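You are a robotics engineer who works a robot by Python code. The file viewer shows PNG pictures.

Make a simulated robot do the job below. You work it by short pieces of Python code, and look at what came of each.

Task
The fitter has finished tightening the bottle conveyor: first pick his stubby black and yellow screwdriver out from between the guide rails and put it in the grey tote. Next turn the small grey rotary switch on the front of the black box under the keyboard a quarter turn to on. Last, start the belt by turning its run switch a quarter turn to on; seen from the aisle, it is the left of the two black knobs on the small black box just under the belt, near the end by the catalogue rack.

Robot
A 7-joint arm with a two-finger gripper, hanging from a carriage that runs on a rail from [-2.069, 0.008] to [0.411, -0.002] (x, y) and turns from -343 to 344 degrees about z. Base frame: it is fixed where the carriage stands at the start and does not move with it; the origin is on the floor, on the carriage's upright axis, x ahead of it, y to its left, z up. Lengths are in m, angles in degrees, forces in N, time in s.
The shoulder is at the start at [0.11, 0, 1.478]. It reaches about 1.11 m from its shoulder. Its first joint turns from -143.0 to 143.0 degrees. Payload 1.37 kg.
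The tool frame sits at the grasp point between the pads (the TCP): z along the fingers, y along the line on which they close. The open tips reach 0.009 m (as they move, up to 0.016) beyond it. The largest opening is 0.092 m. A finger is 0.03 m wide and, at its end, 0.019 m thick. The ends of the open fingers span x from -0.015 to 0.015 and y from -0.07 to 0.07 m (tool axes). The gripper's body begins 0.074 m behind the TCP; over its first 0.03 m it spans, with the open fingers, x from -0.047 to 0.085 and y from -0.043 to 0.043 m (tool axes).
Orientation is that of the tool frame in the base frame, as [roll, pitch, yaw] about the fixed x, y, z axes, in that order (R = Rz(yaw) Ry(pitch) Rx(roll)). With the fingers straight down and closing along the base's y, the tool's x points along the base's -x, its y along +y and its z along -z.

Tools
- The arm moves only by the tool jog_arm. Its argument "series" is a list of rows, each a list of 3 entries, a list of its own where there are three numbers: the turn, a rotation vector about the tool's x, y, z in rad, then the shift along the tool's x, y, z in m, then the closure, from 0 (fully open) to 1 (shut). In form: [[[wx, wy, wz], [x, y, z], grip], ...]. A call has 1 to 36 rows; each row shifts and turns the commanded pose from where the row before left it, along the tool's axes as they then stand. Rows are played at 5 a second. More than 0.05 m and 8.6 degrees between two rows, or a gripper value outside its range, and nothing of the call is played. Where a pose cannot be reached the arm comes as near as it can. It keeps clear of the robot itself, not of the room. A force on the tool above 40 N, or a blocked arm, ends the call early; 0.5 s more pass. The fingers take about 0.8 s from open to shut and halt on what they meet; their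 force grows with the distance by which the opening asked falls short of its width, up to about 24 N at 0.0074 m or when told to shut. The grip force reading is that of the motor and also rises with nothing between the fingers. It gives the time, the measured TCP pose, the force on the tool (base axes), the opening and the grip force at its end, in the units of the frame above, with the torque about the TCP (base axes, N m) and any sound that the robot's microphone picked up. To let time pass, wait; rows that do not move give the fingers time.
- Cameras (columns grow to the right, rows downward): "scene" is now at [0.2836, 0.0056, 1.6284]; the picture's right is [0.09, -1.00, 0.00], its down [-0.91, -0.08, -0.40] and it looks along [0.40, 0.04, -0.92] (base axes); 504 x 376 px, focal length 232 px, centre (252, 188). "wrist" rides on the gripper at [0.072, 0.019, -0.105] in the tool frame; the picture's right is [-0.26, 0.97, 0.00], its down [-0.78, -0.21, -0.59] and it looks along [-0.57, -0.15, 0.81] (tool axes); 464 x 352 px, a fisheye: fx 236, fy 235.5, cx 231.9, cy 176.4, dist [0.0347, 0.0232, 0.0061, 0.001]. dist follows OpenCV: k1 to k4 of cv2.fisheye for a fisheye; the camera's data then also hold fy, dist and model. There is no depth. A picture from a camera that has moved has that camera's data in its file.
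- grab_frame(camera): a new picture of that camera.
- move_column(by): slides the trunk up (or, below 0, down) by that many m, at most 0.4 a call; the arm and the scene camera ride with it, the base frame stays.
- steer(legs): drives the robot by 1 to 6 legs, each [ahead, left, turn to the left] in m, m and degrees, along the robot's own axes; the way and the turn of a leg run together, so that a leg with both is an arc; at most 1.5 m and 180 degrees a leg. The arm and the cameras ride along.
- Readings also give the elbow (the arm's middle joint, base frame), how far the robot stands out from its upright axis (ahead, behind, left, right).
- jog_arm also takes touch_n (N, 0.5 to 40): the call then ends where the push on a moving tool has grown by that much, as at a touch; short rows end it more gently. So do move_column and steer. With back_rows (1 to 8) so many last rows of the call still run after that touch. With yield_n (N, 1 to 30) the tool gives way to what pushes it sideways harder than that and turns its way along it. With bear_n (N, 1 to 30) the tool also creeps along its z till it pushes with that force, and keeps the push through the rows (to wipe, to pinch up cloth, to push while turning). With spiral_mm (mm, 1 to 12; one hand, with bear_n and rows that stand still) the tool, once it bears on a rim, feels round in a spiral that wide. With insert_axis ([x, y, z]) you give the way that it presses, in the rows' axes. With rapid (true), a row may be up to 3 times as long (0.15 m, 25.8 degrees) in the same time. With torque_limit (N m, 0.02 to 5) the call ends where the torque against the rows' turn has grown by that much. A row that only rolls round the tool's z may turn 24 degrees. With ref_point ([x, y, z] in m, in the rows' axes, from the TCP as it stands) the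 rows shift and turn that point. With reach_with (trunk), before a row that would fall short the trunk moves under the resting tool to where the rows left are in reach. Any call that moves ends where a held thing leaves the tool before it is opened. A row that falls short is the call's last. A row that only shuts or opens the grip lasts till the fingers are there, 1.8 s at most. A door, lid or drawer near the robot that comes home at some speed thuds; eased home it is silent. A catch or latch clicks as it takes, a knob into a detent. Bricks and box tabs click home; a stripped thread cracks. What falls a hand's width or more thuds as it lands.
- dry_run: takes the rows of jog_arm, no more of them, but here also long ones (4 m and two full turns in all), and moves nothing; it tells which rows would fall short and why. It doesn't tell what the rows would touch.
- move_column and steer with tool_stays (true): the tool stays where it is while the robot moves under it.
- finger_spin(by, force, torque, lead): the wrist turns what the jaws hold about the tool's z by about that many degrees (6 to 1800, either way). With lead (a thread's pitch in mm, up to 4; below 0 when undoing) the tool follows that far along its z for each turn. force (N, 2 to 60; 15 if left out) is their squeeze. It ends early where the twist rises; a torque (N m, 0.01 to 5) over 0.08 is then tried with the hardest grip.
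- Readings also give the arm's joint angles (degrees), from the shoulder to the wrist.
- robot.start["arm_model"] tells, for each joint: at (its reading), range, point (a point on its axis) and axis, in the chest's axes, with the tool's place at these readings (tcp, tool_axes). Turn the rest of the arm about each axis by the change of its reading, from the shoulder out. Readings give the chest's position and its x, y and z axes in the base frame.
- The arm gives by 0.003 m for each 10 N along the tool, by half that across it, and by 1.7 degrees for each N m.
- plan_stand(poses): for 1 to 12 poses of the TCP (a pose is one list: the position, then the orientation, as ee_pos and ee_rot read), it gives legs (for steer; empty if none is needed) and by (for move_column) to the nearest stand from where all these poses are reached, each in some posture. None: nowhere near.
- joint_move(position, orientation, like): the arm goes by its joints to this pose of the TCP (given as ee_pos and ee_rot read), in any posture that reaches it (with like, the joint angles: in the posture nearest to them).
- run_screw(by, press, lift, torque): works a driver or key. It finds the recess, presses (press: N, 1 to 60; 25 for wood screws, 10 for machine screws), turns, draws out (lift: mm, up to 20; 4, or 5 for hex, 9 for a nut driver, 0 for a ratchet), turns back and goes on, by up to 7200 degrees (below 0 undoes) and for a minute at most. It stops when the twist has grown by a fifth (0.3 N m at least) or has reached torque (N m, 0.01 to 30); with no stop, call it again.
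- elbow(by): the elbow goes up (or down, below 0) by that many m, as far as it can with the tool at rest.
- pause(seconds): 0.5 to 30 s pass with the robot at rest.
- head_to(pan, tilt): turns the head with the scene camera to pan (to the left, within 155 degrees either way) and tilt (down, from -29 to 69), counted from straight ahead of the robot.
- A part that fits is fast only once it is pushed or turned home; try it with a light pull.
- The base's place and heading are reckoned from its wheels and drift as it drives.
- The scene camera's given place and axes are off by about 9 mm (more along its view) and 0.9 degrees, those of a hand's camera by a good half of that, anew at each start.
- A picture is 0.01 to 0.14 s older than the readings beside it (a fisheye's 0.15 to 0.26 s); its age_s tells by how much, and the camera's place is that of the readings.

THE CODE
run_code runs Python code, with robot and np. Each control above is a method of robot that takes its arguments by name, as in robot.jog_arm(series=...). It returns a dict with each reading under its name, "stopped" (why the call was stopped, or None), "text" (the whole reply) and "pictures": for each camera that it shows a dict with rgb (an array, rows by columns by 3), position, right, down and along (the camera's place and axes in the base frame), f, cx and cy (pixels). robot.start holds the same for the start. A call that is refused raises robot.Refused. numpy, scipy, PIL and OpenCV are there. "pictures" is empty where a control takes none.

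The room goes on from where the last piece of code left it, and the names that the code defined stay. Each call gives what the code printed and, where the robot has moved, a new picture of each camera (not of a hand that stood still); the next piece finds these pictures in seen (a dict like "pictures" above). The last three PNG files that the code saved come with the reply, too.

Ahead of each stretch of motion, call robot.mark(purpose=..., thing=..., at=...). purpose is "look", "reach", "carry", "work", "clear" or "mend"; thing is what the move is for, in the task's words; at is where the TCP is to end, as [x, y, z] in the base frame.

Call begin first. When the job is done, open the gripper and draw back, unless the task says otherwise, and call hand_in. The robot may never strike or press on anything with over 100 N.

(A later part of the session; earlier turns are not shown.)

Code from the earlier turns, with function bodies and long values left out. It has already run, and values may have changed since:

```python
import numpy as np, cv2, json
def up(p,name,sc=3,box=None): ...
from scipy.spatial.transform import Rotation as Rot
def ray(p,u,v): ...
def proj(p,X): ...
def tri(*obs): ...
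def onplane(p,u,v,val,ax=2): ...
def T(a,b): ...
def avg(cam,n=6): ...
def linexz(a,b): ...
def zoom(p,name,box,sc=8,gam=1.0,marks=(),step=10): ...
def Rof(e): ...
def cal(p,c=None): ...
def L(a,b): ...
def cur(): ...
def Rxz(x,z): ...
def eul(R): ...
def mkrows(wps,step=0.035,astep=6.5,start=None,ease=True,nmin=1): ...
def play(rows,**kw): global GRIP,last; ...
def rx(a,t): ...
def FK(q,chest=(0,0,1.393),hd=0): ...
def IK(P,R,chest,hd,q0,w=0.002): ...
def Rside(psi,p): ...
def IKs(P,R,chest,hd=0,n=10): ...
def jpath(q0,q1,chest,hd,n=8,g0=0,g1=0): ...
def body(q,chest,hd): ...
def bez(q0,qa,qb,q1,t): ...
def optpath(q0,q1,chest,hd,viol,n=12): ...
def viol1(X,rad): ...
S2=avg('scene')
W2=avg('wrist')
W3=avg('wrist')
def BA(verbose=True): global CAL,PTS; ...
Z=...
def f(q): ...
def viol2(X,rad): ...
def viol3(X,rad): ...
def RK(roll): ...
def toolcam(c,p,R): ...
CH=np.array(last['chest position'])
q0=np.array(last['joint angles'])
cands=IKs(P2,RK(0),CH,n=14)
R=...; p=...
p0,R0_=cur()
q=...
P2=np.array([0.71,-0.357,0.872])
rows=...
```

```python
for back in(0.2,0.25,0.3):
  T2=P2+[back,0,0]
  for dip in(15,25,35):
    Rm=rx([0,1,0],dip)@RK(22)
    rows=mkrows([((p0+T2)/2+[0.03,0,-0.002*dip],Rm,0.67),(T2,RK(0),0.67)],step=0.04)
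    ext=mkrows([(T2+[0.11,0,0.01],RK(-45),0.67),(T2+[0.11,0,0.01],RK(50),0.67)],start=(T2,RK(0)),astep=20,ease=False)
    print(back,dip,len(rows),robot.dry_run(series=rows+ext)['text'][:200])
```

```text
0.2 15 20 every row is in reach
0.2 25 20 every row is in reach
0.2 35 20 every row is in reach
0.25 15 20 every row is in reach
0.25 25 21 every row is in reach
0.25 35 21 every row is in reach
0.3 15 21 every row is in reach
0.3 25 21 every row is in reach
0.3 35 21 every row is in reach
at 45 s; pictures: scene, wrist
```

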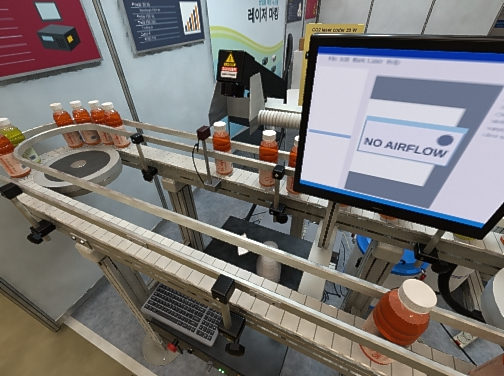

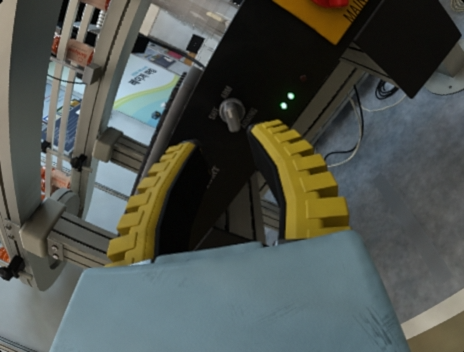

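```python
robot.mark(purpose="reach",thing="belt run switch",at=[0.815,-0.357,0.885])
last=robot.steer(legs=[[-0.25,0.001,0]]);print(last['text'])
robot.mark(purpose="look",thing="belt run switch",at=list(last['ee_pos']))
last=robot.head_to(pan=-18,tilt=45)
S13=avg('scene')
u,v=proj(cal(S13),[0.82,-0.39,0.9]).astype(int)
zoom(S13,'a.png',(u-55,v-45,u+55,v+35),12,0.5)
up(S13,'b.png')
```

```text
clock: 47.5
ee_pos: [0.4727, 0.2813, 0.6518]
ee_rot: [-90.1, -45.3, -90.0]
force: [-0.5, 0.0, 0.4]
ft_torque: [-0.02, 0.0, 0.02]
gripper_width: 0.0291
finger_force: 2.9
joint angles: [-76.7, -1.3, -7.5, 16.1, -109.9, -28.3, -16.5]
elbow: [0.1508, 0.0896, 0.7592]
trunk travel left (down, up): [-0.181, 0.4]
robot x, y, heading: [0.0917, -0.0018, -0.1]
stands out: [0.398, 0.14, 0.349, 0.1]
chest position: [0.0907, 0.0009, 1.2647]
chest axes: [[1.0, 0.0001, -0.0002], [-0.0001, 1.0, 0.0], [0.0002, 0.0, 1.0]]
head pan, tilt: [24.9, 38.1]
at 49 s; pictures: scene, wrist, a.png, b.png
```

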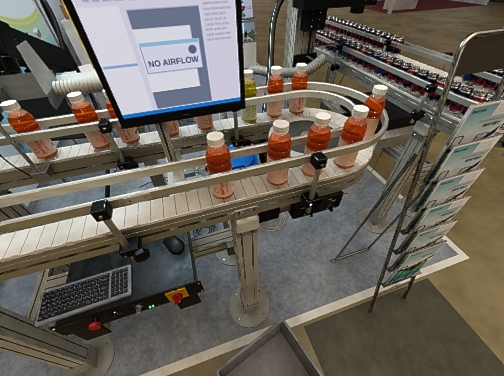

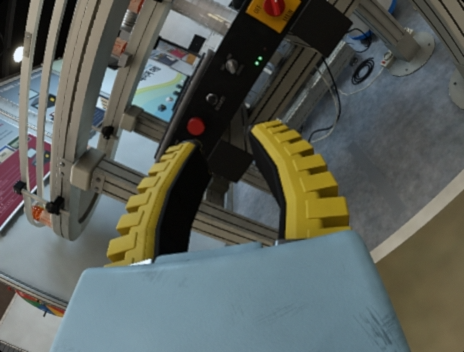

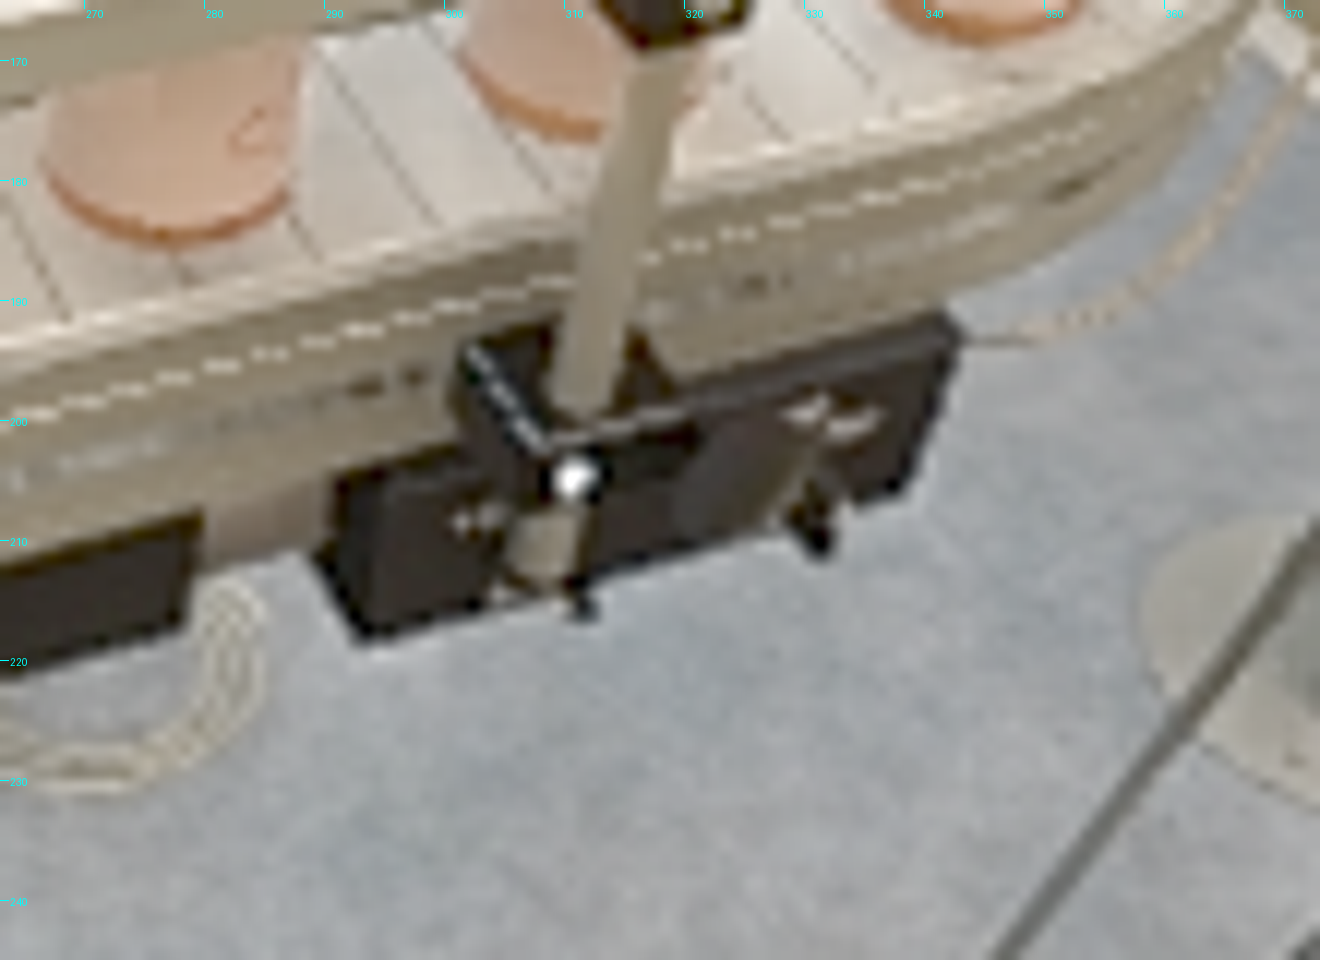

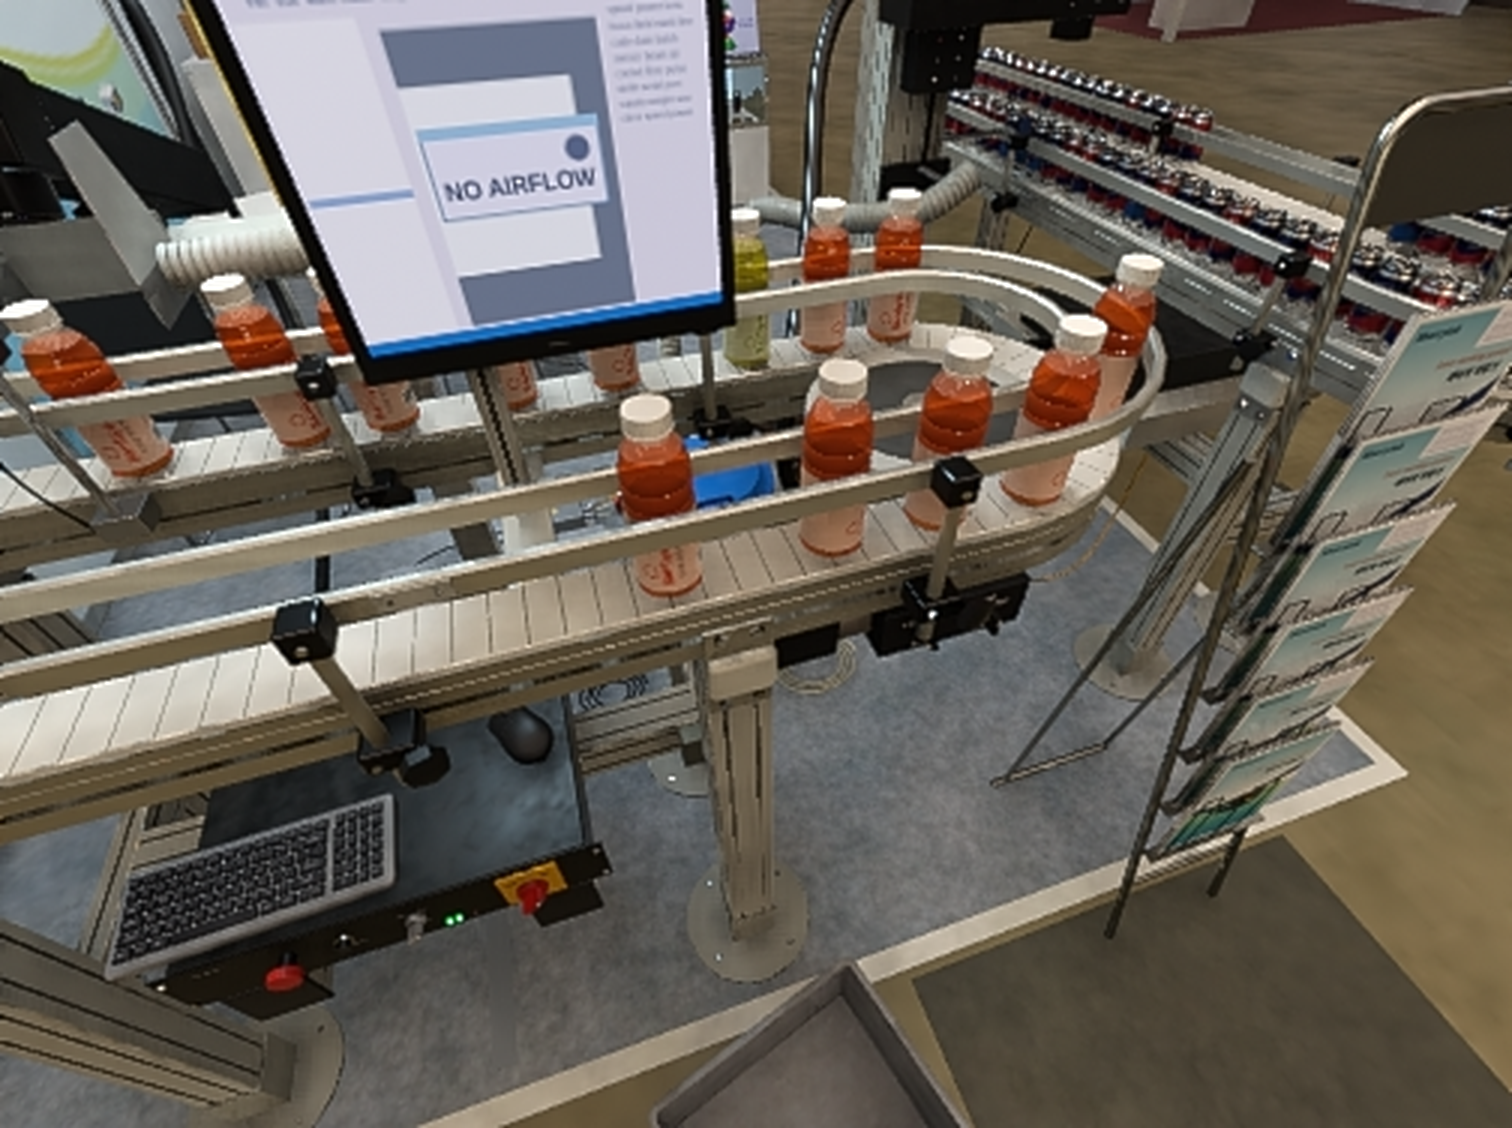

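```python
p0,_=cur();dip=22
rows=mkrows([((p0+P2)/2+[0.03,0,-0.002*dip],rx([0,1,0],dip)@RK(22),0.67),(P2,RK(0),0.67)],step=0.04)
t=robot.dry_run(series=rows)['text'];print(t)
if t.startswith('every'):
    robot.mark(purpose="reach",thing="belt run switch",at=[0.815,-0.357,0.885])
    play(rows)
    W14=avg('wrist');c14=cal(W14)
    u,v=proj(c14,[0.83,-0.357,0.888]).astype(int)
    zoom(W14,'a.png',(0,0,464,352),3,0.55,[],20)
    zoom(W14,'b.png',(u-60,max(v-55,0),u+60,v+40),11,0.45)
```

```text
every row is in reach
clock: 53.8
ee_pos: [0.7083, -0.3571, 0.8719]
ee_rot: [169.5, -89.8, 10.7]
force: [-0.1, -0.2, 0.2]
ft_torque: [-0.02, -0.03, 0.03]
gripper_width: 0.0291
finger_force: 3.2
joint angles: [26.2, 2.0, 25.2, 20.1, -40.1, 11.2, -90.1]
elbow: [0.258, -0.245, 0.8738]
joints allow a turn about the tool's z of: [290.0, -90.0]
trunk travel left (down, up): [-0.181, 0.4]
robot x, y, heading: [0.09, 0.0004, -0.1]
stands out: [0.635, 0.14, 0.103, 0.407]
chest position: [0.0906, 0.0007, 1.2641]
chest axes: [[1.0, 0.0001, 0.0001], [-0.0001, 1.0, -0.0001], [-0.0001, 0.0001, 1.0]]
head pan, tilt: [-18.0, 44.9]
at 54 s; pictures: scene, wrist, a.png, b.png
```

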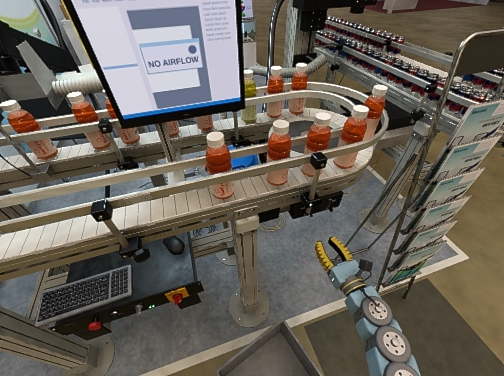

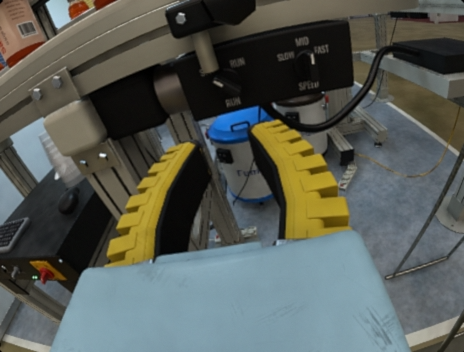

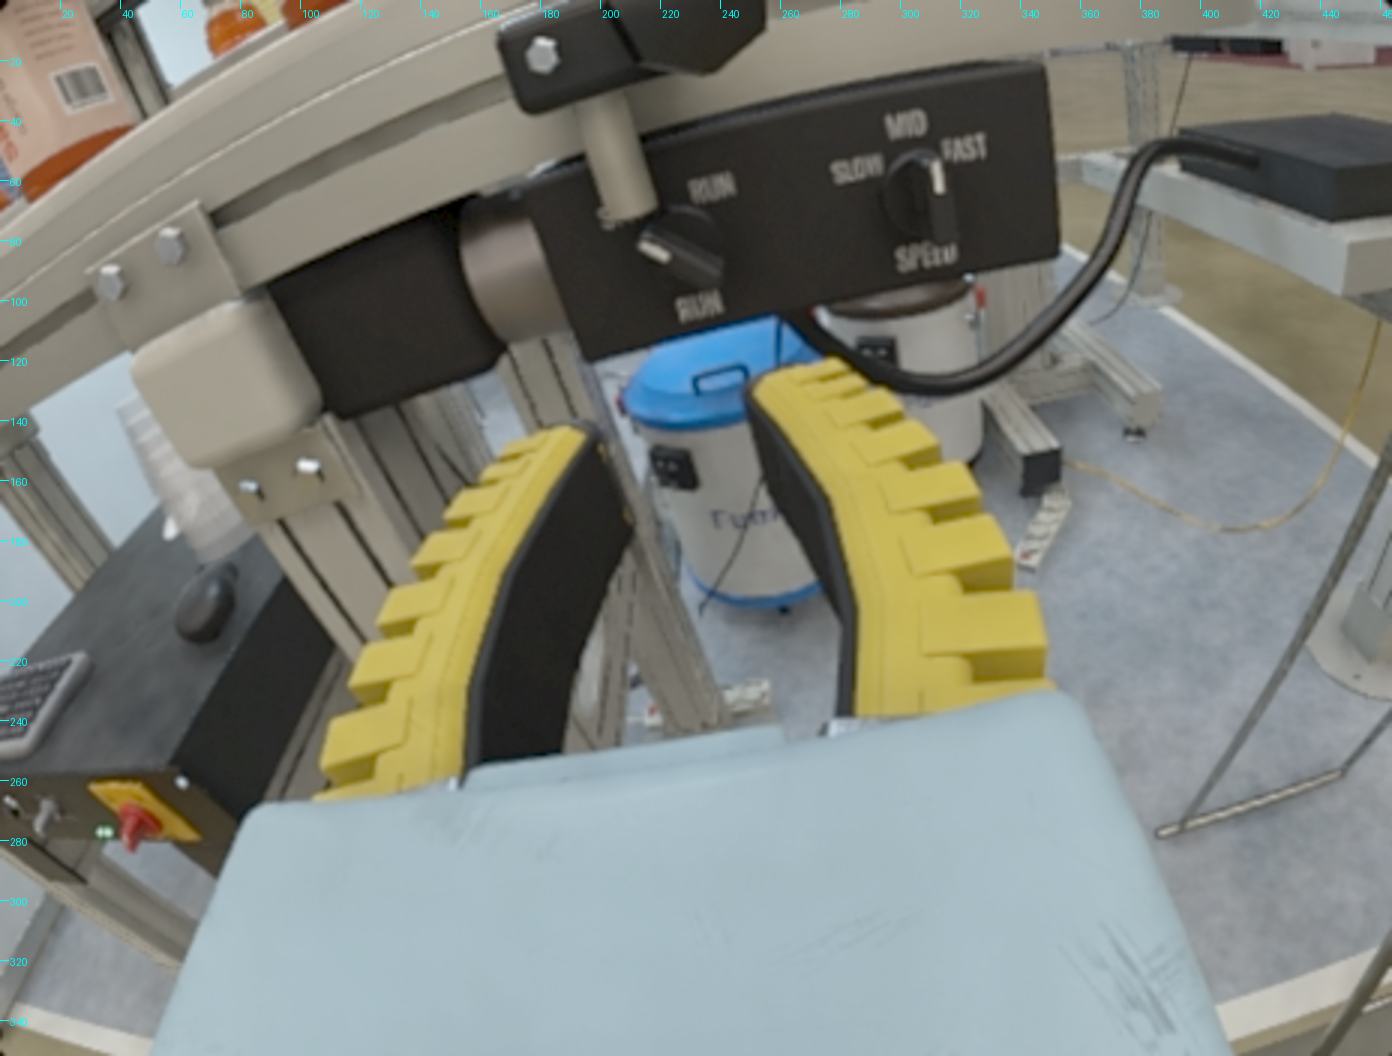

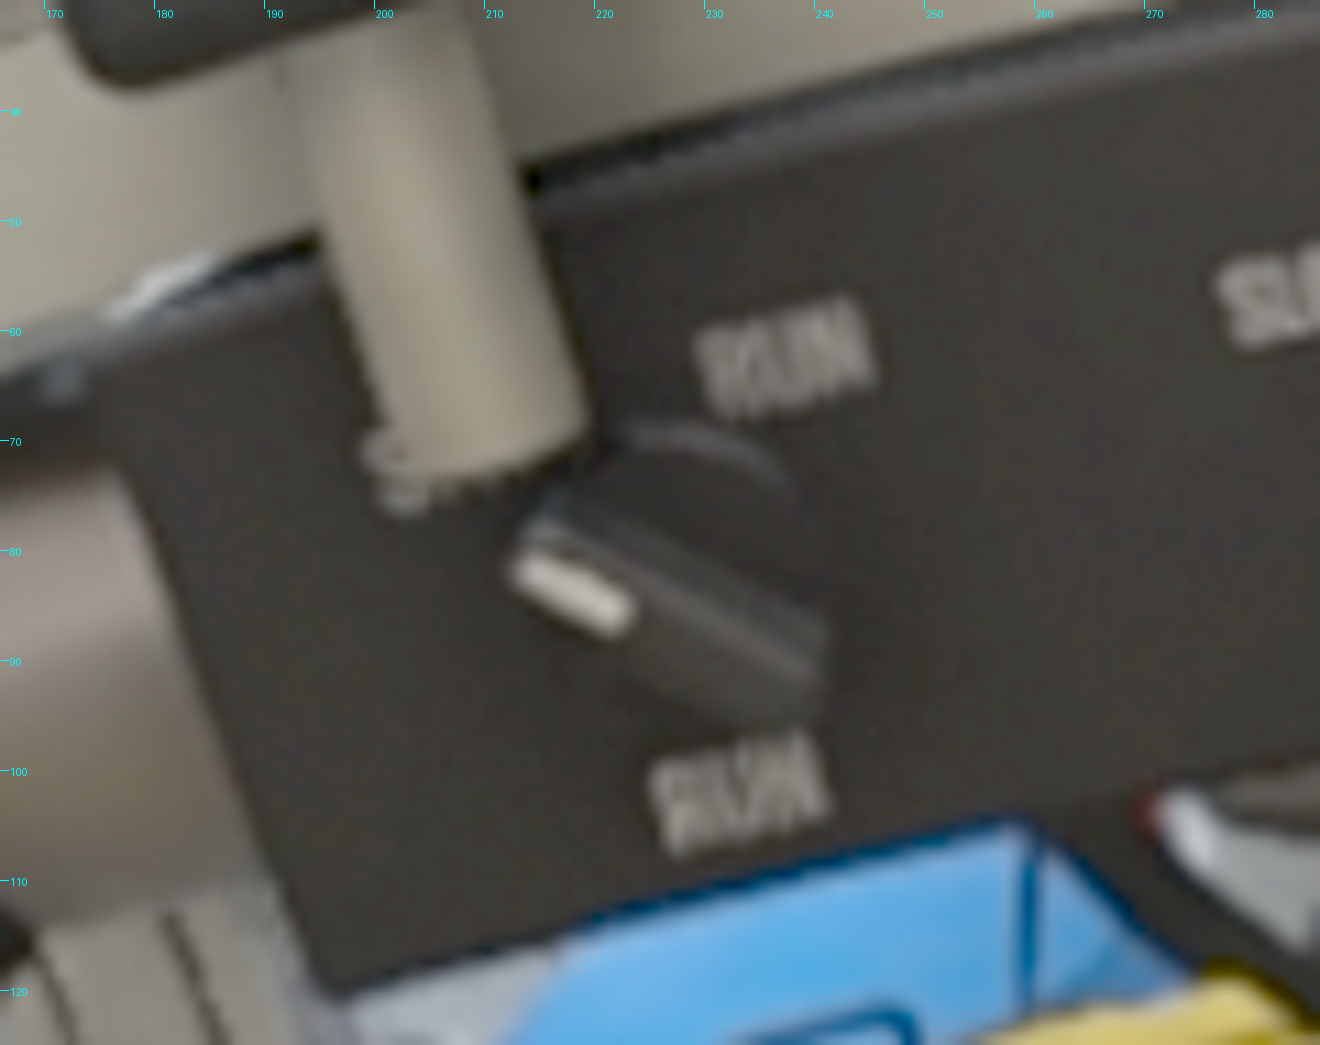

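```python
print('mark',tri((c14,218,84),(cal(S2),450,328),(cal(W2),387.5,25)))
print('bolt',tri((c14,181,18.3),(cal(S13),310.8,204.7)))
print('face',onplane(c14,226,88,0.816,0),'post',onplane(c14,202.5,73.5,0.823,0),onplane(c14,219.3,68,0.823,0),onplane(c14,211,73,0.816,0),'label',onplane(c14,233.2,102,0.847,0))
rows=mkrows([([0.772,-0.360,0.886],RK(-45),0.70)],step=0.015,astep=7.5)
t=robot.dry_run(series=rows)['text'];print(t)
robot.mark(purpose="reach",thing="belt run switch",at=[0.815,-0.36,0.885])
play(rows)
W15=avg('wrist');c15=cal(W15)
u,v=proj(c15,[0.82,-0.358,0.888]).astype(int);zoom(W15,'b.png',(u-65,v-70,u+65,v+40),10,0.45)
```

```text
mark (array([ 0.815 , -0.3514,  0.8949]), [0.0004, 0.0006, 0.0009])
bolt (array([ 0.8064, -0.3402,  0.9621]), [0.0004, 0.0004])
face [ 0.816  -0.3573  0.8893] post [ 0.823  -0.3393  0.9078] [ 0.823  -0.3561  0.9083] [ 0.816  -0.3481  0.9071] label [ 0.847  -0.3575  0.864 ]
every row is in reach
clock: 55.6
ee_pos: [0.7716, -0.3592, 0.8855]
ee_rot: [89.7, -45.3, 90.2]
force: [-0.4, 0.3, 0.0]
ft_torque: [0.02, -0.04, 0.0]
gripper_width: 0.0291
finger_force: 3.1
joint angles: [25.2, 5.3, 20.3, 18.7, -56.6, 11.7, -127.9]
elbow: [0.3251, -0.2455, 0.8715]
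joints allow a turn about the tool's z of: [330.0, -50.0]
trunk travel left (down, up): [-0.181, 0.4]
robot x, y, heading: [0.09, 0.0004, -0.1]
stands out: [0.699, 0.14, 0.103, 0.415]
chest position: [0.0907, 0.0008, 1.2641]
chest axes: [[1.0, 0.0001, 0.0001], [-0.0001, 1.0, 0.0], [-0.0001, 0.0, 1.0]]
head pan, tilt: [-18.0, 44.9]
at 56 s; pictures: scene, wrist, b.png
```

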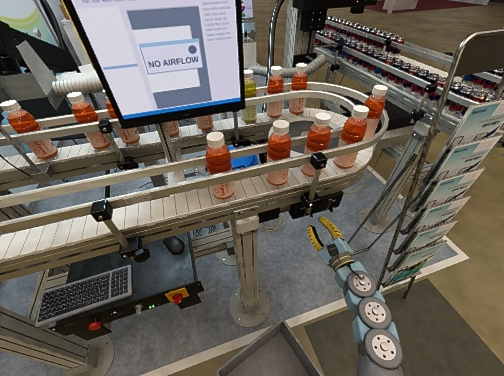

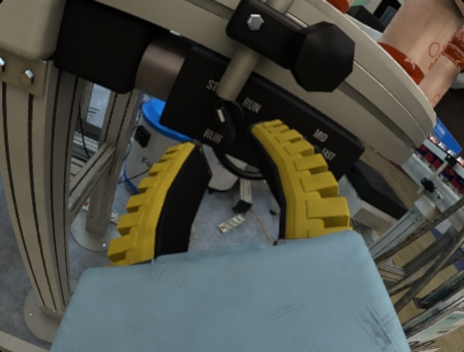

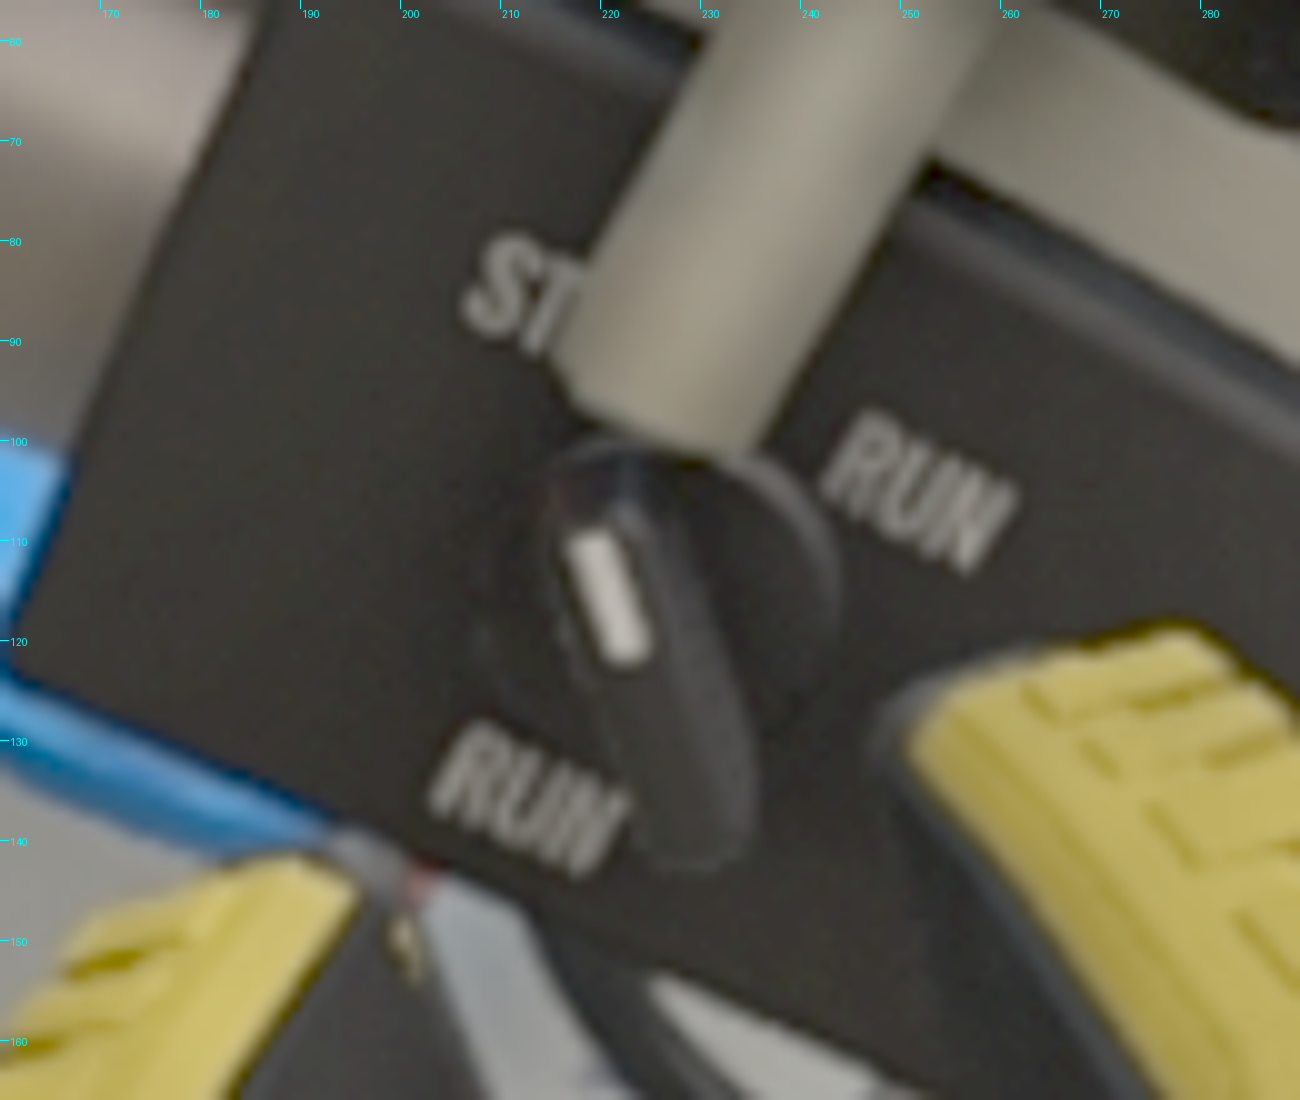

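```python
print('mark',tri((c14,218,84),(c15,220.8,115.7)))
print('face',tri((c14,226,88),(c15,224.2,126)))
print('label',tri((c14,233.2,102),(c15,213,136)),tri((c14,237.3,62.7),(c15,251.8,105)))
print('bar ends',onplane(c15,218.6,109,0.816,0),onplane(c15,229.8,142.8,0.816,0))
print('post',onplane(c15,215,91,0.823,0),onplane(c15,235.5,101.5,0.823,0))
def vline(c,uv1,uv2):
    o,d1=ray(c,*uv1);_,d2=ray(c,*uv2);a=(np.arctan2(d1[1],d1[0])+np.arctan2(d2[1],d2[0]))/2;return o[:2],np.array([np.cos(a),np.sin(a)])
o1,d1=vline(c14,(197,57),(214,52));o2,d2=vline(c15,(223,75),(244.5,86));tt=np.linalg.solve(np.array([d1,-d2]).T,o2-o1);print('post axis',o1+tt[0]*d1)
ax=np.array([-0.3575,0.8885])
post=np.array([[y,z] for y in np.linspace(-0.3565,-0.339,10) for z in np.linspace(0.907,0.94,12)])
for off in(0,0.004,0.008,0.011,0.014):
    out=[]
    for roll,half in((-45,0.028),(-45,0.022),(-20,0.022),(0,0.022),(15,0.022),(30,0.022),(45,0.022),(45,0.027)):
        R=RK(roll);d=post-ax;tx=d@R[1:,0]+off;ty=d@R[1:,1]
        a,b=np.abs(tx)-0.015,np.abs(ty)-half
        out.append(round(float((np.hypot(np.maximum(a,0),np.maximum(b,0))+np.minimum(np.maximum(a,b),0)).min()*1000),1))
    print(off,out)
S15=avg('scene');zoom(S15,'a.png',(285,185,375,275),12,0.6)
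```

```text
mark (array([ 0.8189, -0.3509,  0.8945]), [0.0, 0.0])
face (array([ 0.8192, -0.357 ,  0.8884]), [0.0001, 0.0001])
label (array([ 0.8457, -0.3577,  0.8645]), [0.0002, 0.0002]) (array([ 0.8486, -0.3732,  0.9048]), [0.0002, 0.0002])
bar ends [ 0.816  -0.3467  0.8992] [ 0.816  -0.3666  0.8795]
post [ 0.823  -0.339   0.9077] [ 0.823  -0.3555  0.9078]
post axis [ 0.8261 -0.3472]
0 [-1.2, -1.2, 2.7, 3.5, -1.2, -3.5, -5.4, -7.7]
0.004 [2.8, 2.8, 6.7, 7.5, 2.2, -1.3, -2.8, -5.5]
0.008 [6.8, 6.8, 10.7, 11.5, 6.1, 1.7, -1.3, -3.6]
0.011 [9.8, 9.8, 13.7, 14.5, 9.1, 4.1, 0.1, -2.2]
0.014 [12.8, 12.8, 16.7, 17.5, 12.1, 6.6, 2.2, -0.8]
at 56 s; pictures: a.png
```

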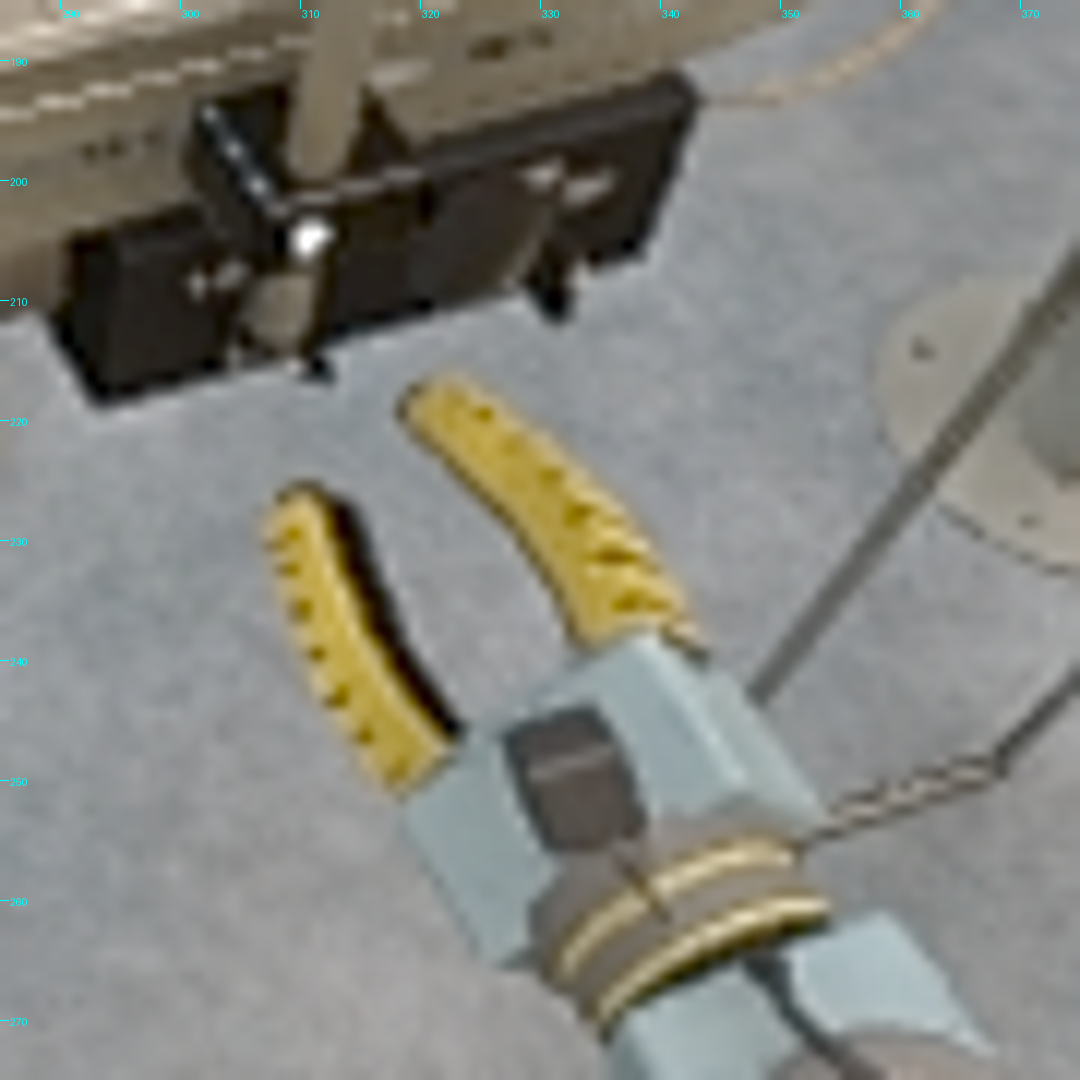

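```python
AX=np.array([0.8200,-0.3572,0.8885]);K2=AX+RK(-45)@[-0.0155,0,0];print(K2)
robot.mark(purpose="reach",thing="belt run switch",at=K2.tolist())
play(mkrows([(K2-[0.02,0,0],RK(-45),0.72),(K2,RK(-45),0.74)],step=0.008,ease=False),touch_n=5)
if not last['stopped']:
    play([[Z,Z,0.85],[Z,Z,1.0],[Z,Z,1.0]])
W16=avg('wrist',4)
zoom(W16,'b.png',(155,70,305,210),8,0.45,[proj(cal(W16),AX-[0.002,0,0])])
p,R=cur();print('axis in tool',R.T@(AX-p))
```

```text
[ 0.82   -0.3682  0.8775]
clock: 58.2
ee_pos: [0.8209, -0.3699, 0.8778]
ee_rot: [89.7, -44.8, 89.9]
force: [0.2, 0.2, -0.2]
ft_torque: [-0.03, 0.05, 0.0]
gripper_width: 0.0257
finger_force: 2.5
joint angles: [22.6, 8.1, 17.5, 15.6, -59.3, 12.6, -133.9]
elbow: [0.379, -0.2446, 0.8752]
joints allow a turn about the tool's z of: [320.0, -40.0]
trunk travel left (down, up): [-0.181, 0.4]
robot x, y, heading: [0.09, 0.0004, -0.1]
stands out: [0.747, 0.14, 0.101, 0.419]
chest position: [0.0906, 0.0008, 1.2641]
chest axes: [[1.0, 0.0001, 0.0001], [-0.0001, 1.0, 0.0], [-0.0001, 0.0, 1.0]]
head pan, tilt: [-18.0, 44.9]
clock: 59.5
ee_pos: [0.8195, -0.368, 0.8771]
ee_rot: [90.0, -44.8, 89.9]
force: [-1.4, 0.9, -0.6]
mean force: [-0.2, 1.11, -0.37]
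ft_torque: [-0.01, 0.07, 0.02]
gripper_width: 0.0022
finger_force: 24.1
joint angles: [22.5, 8.0, 17.7, 15.6, -59.4, 12.6, -133.6]
elbow: [0.3755, -0.2445, 0.8735]
joints allow a turn about the tool's z of: [320.0, -40.0]
trunk travel left (down, up): [-0.181, 0.4]
robot x, y, heading: [0.09, 0.0004, -0.1]
stands out: [0.744, 0.141, 0.102, 0.418]
chest position: [0.0889, -0.0005, 1.2651]
chest axes: [[1.0, 0.0001, -0.0006], [-0.0001, 1.0, 0.0005], [0.0006, -0.0005, 1.0]]
head pan, tilt: [-18.0, 44.9]
axis in tool [0.0157 0.0005 0.0005]
at 59 s; pictures: scene, wrist, b.png
```

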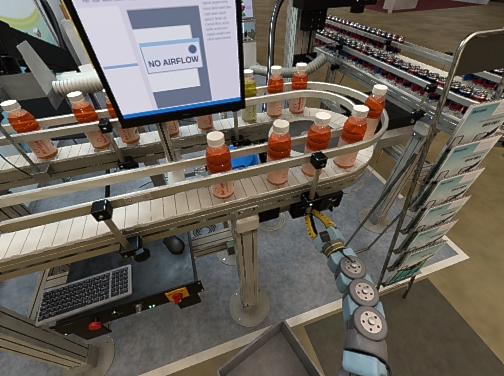

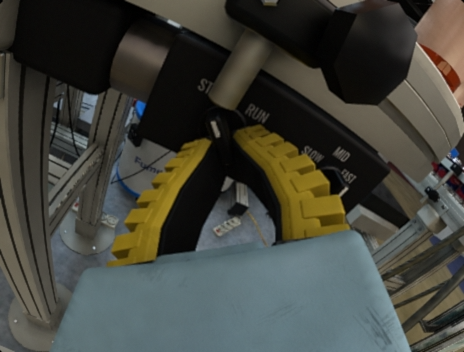

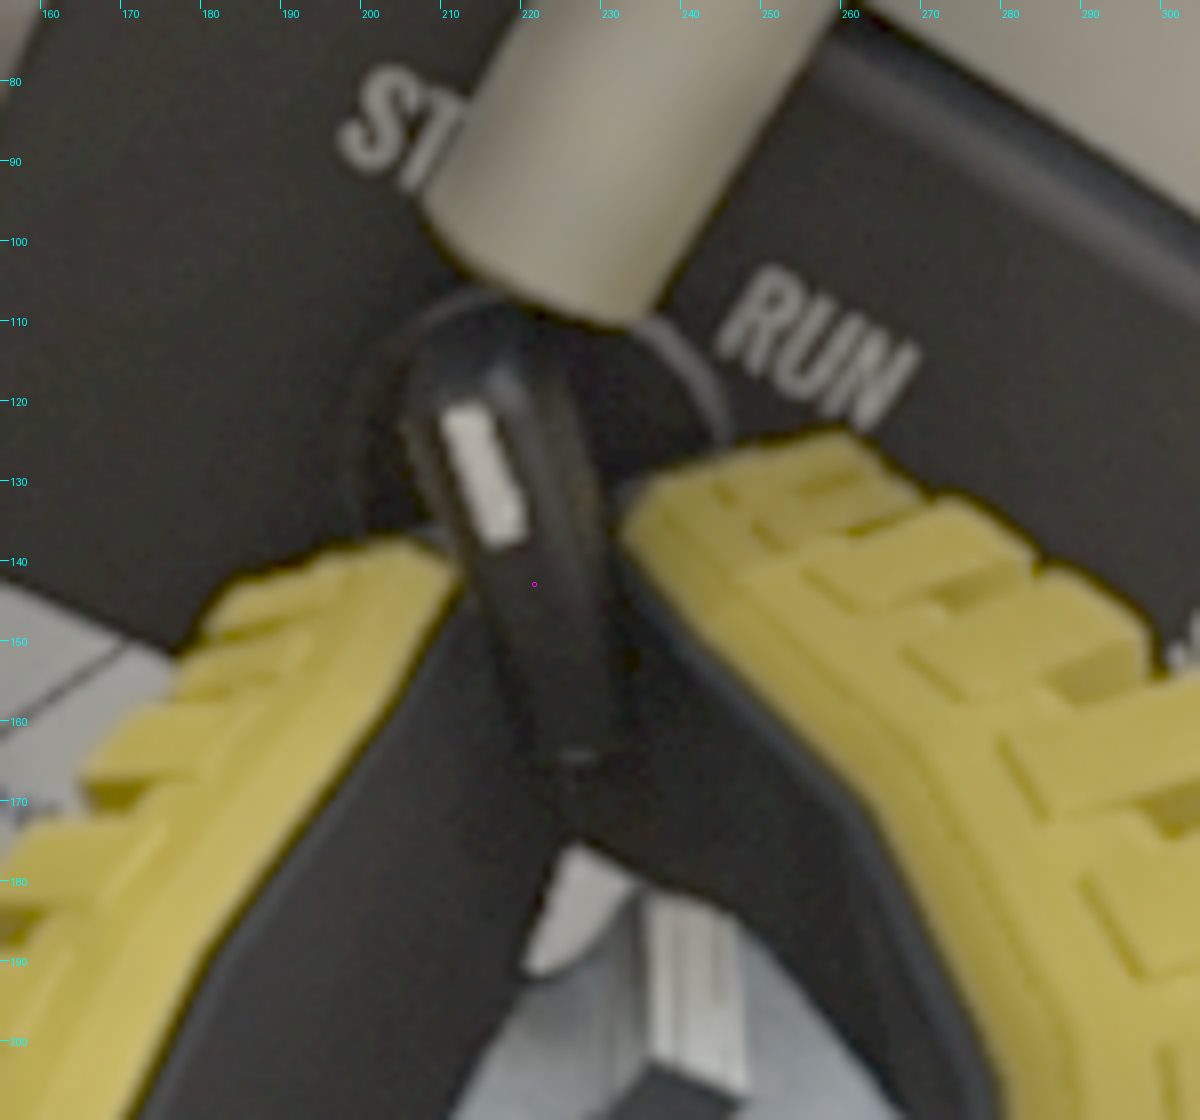

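```python
robot.mark(purpose="work",thing="belt run switch",at=(AX+RK(45)@[-0.0157,0,0]).tolist())
ang=[4]+[8]*9+[6,5,3]
play([[[0,0,np.radians(a)],Z,1.0] for a in ang],torque_limit=0.5,ref_point=[0.0157,0,0])
W17=avg('wrist',1)
zoom(W17,'b.png',(145,70,305,210),8,0.45,[proj(cal(W17),AX-[0.002,0,0])])
p,R=cur();print('axis in tool',R.T@(AX-p))
```

```text
clock: 62.3
ee_pos: [0.819, -0.3481, 0.8769]
ee_rot: [-90.1, -45.0, -90.2]
force: [-1.3, 1.0, 0.6]
ft_torque: [0.03, -0.01, -0.09]
gripper_width: 0.0021
finger_force: 23.9
joint angles: [7.5, 5.7, 25.7, 14.6, -35.8, 10.5, -51.9]
elbow: [0.3669, -0.2425, 0.8887]
joints allow a turn about the tool's z of: [240.0, -130.0]
trunk travel left (down, up): [-0.181, 0.4]
robot x, y, heading: [0.09, 0.0004, -0.1]
stands out: [0.745, 0.141, 0.1, 0.437]
chest position: [0.0889, -0.0006, 1.2651]
chest axes: [[1.0, 0.0001, -0.0006], [-0.0001, 1.0, 0.0004], [0.0006, -0.0004, 1.0]]
head pan, tilt: [-18.0, 44.9]
heard: click
axis in tool [ 0.0146 -0.0018  0.001 ]
at 63 s; pictures: scene, wrist, b.png
```

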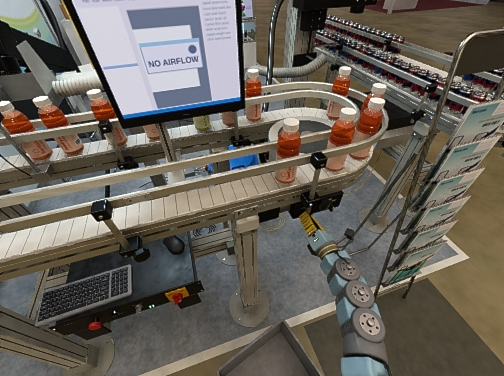

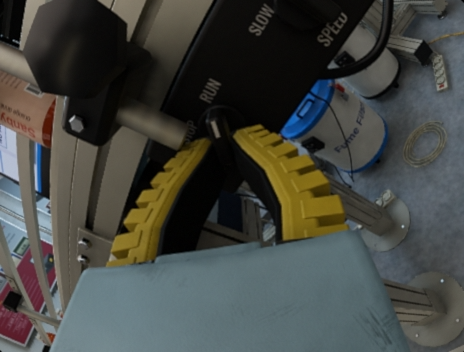

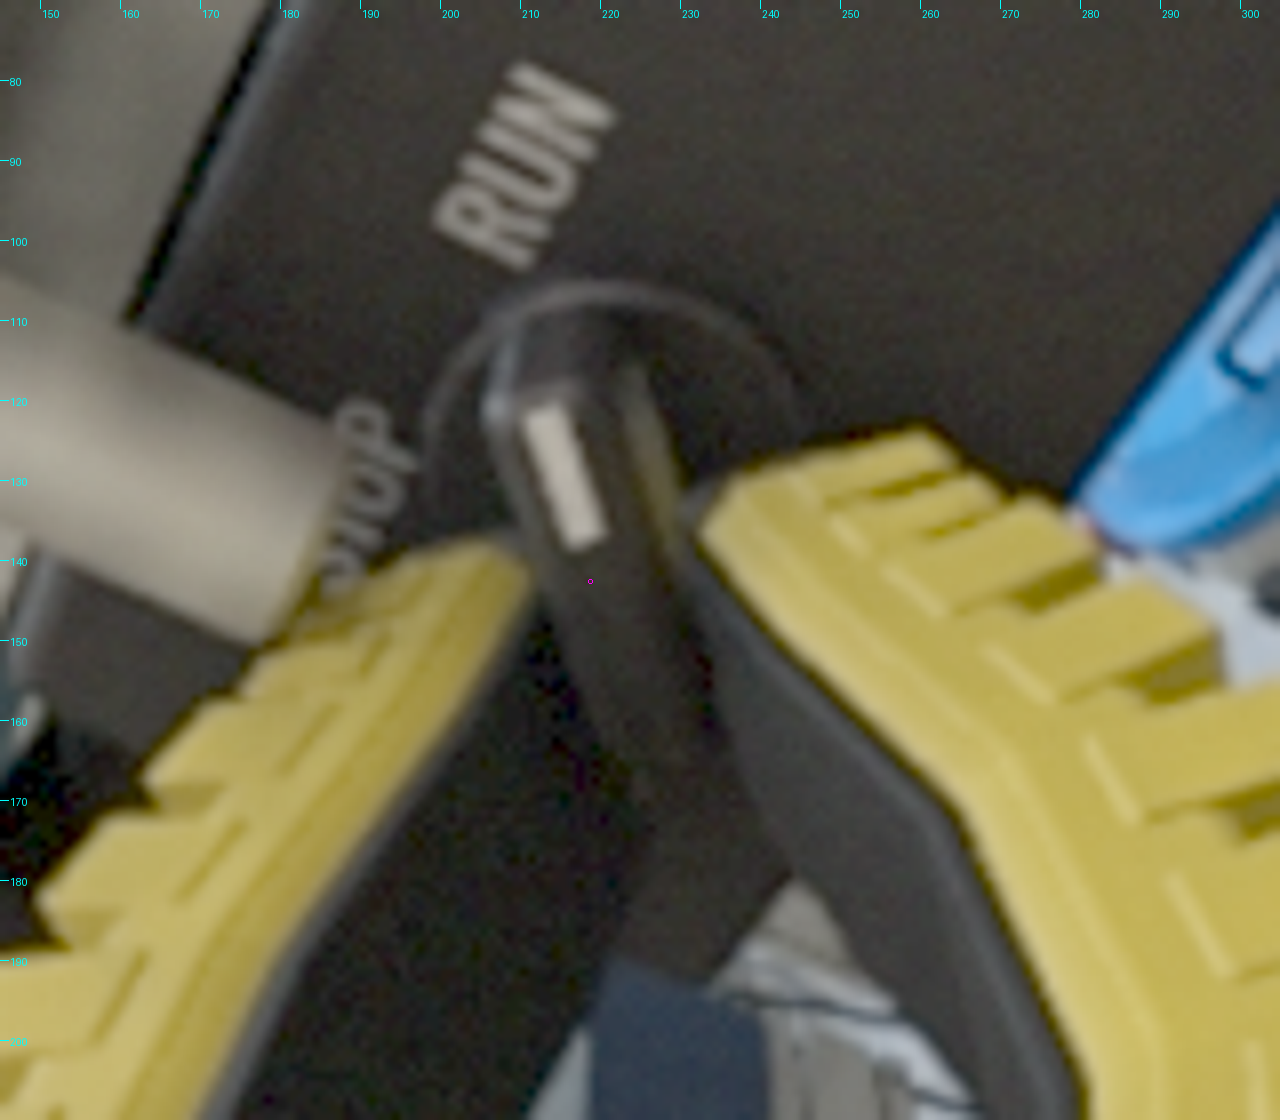

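```python
robot.mark(purpose="clear",thing="belt run switch",at=[0.66,-0.342,0.871])
rows=[[Z,Z,0.85],[Z,[-0.003,0,-0.003],0.85],[Z,[-0.003,0,-0.009],0.81],[Z,[-0.002,0,-0.018],0.75],[Z,[0,0,-0.028],0.55],[Z,[0,0,-0.034],0.35],[Z,[0,0,-0.034],0.15],[Z,[0,0,-0.022],0.0],[Z,[0,0,-0.012],0.0]]
print(robot.dry_run(series=rows)['text'])
play(rows)
W18=avg('wrist',1);S18=avg('scene',1)
last=robot.pause(seconds=3);print(last['text'])
W19=avg('wrist',3);S19=avg('scene',1)
zoom(W19,'a.png',(150,0,330,140),7,0.45)
up(S18,'b.png',2);up(S19,'c.png',3)
```

```text
every row is in reach
clock: 66.5
ee_pos: [0.6606, -0.3423, 0.8716]
ee_rot: [-90.2, -45.0, -90.2]
force: [0.8, -0.7, -0.4]
ft_torque: [0.02, -0.02, -0.01]
gripper_width: 0.0916
finger_force: 0.0
joint angles: [29.3, -0.9, 28.8, 22.3, -26.9, 9.9, -51.3]
elbow: [0.2057, -0.2391, 0.8846]
joints allow a turn about the tool's z of: [240.0, -140.0]
trunk travel left (down, up): [-0.181, 0.4]
robot x, y, heading: [0.09, 0.0004, -0.1]
stands out: [0.582, 0.14, 0.105, 0.431]
chest position: [0.0904, 0.0001, 1.2648]
chest axes: [[1.0, 0.0001, 0.0001], [-0.0001, 1.0, -0.0001], [-0.0001, 0.0001, 1.0]]
head pan, tilt: [-18.0, 44.9]
clock: 70.9
ee_pos: [0.66, -0.3412, 0.8725]
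ee_rot: [-90.0, -45.1, -90.2]
force: [0.1, 0.8, -0.1]
mean force: [-0.1, -0.1, 0.1]
ft_torque: [-0.02, 0.0, 0.0]
gripper_width: 0.0916
finger_force: 0.1
joint angles: [29.4, -0.9, 28.9, 22.3, -26.9, 10.0, -51.3]
elbow: [0.2059, -0.2413, 0.882]
trunk travel left (down, up): [-0.181, 0.4]
robot x, y, heading: [0.09, 0.0004, -0.1]
stands out: [0.582, 0.14, 0.105, 0.431]
chest position: [0.0903, 0.0002, 1.2648]
chest axes: [[1.0, 0.0001, 0.0], [-0.0001, 1.0, 0.0], [0.0, 0.0, 1.0]]
head pan, tilt: [-18.0, 44.9]
at 73 s; pictures: scene, wrist, a.png, b.png, c.png
```

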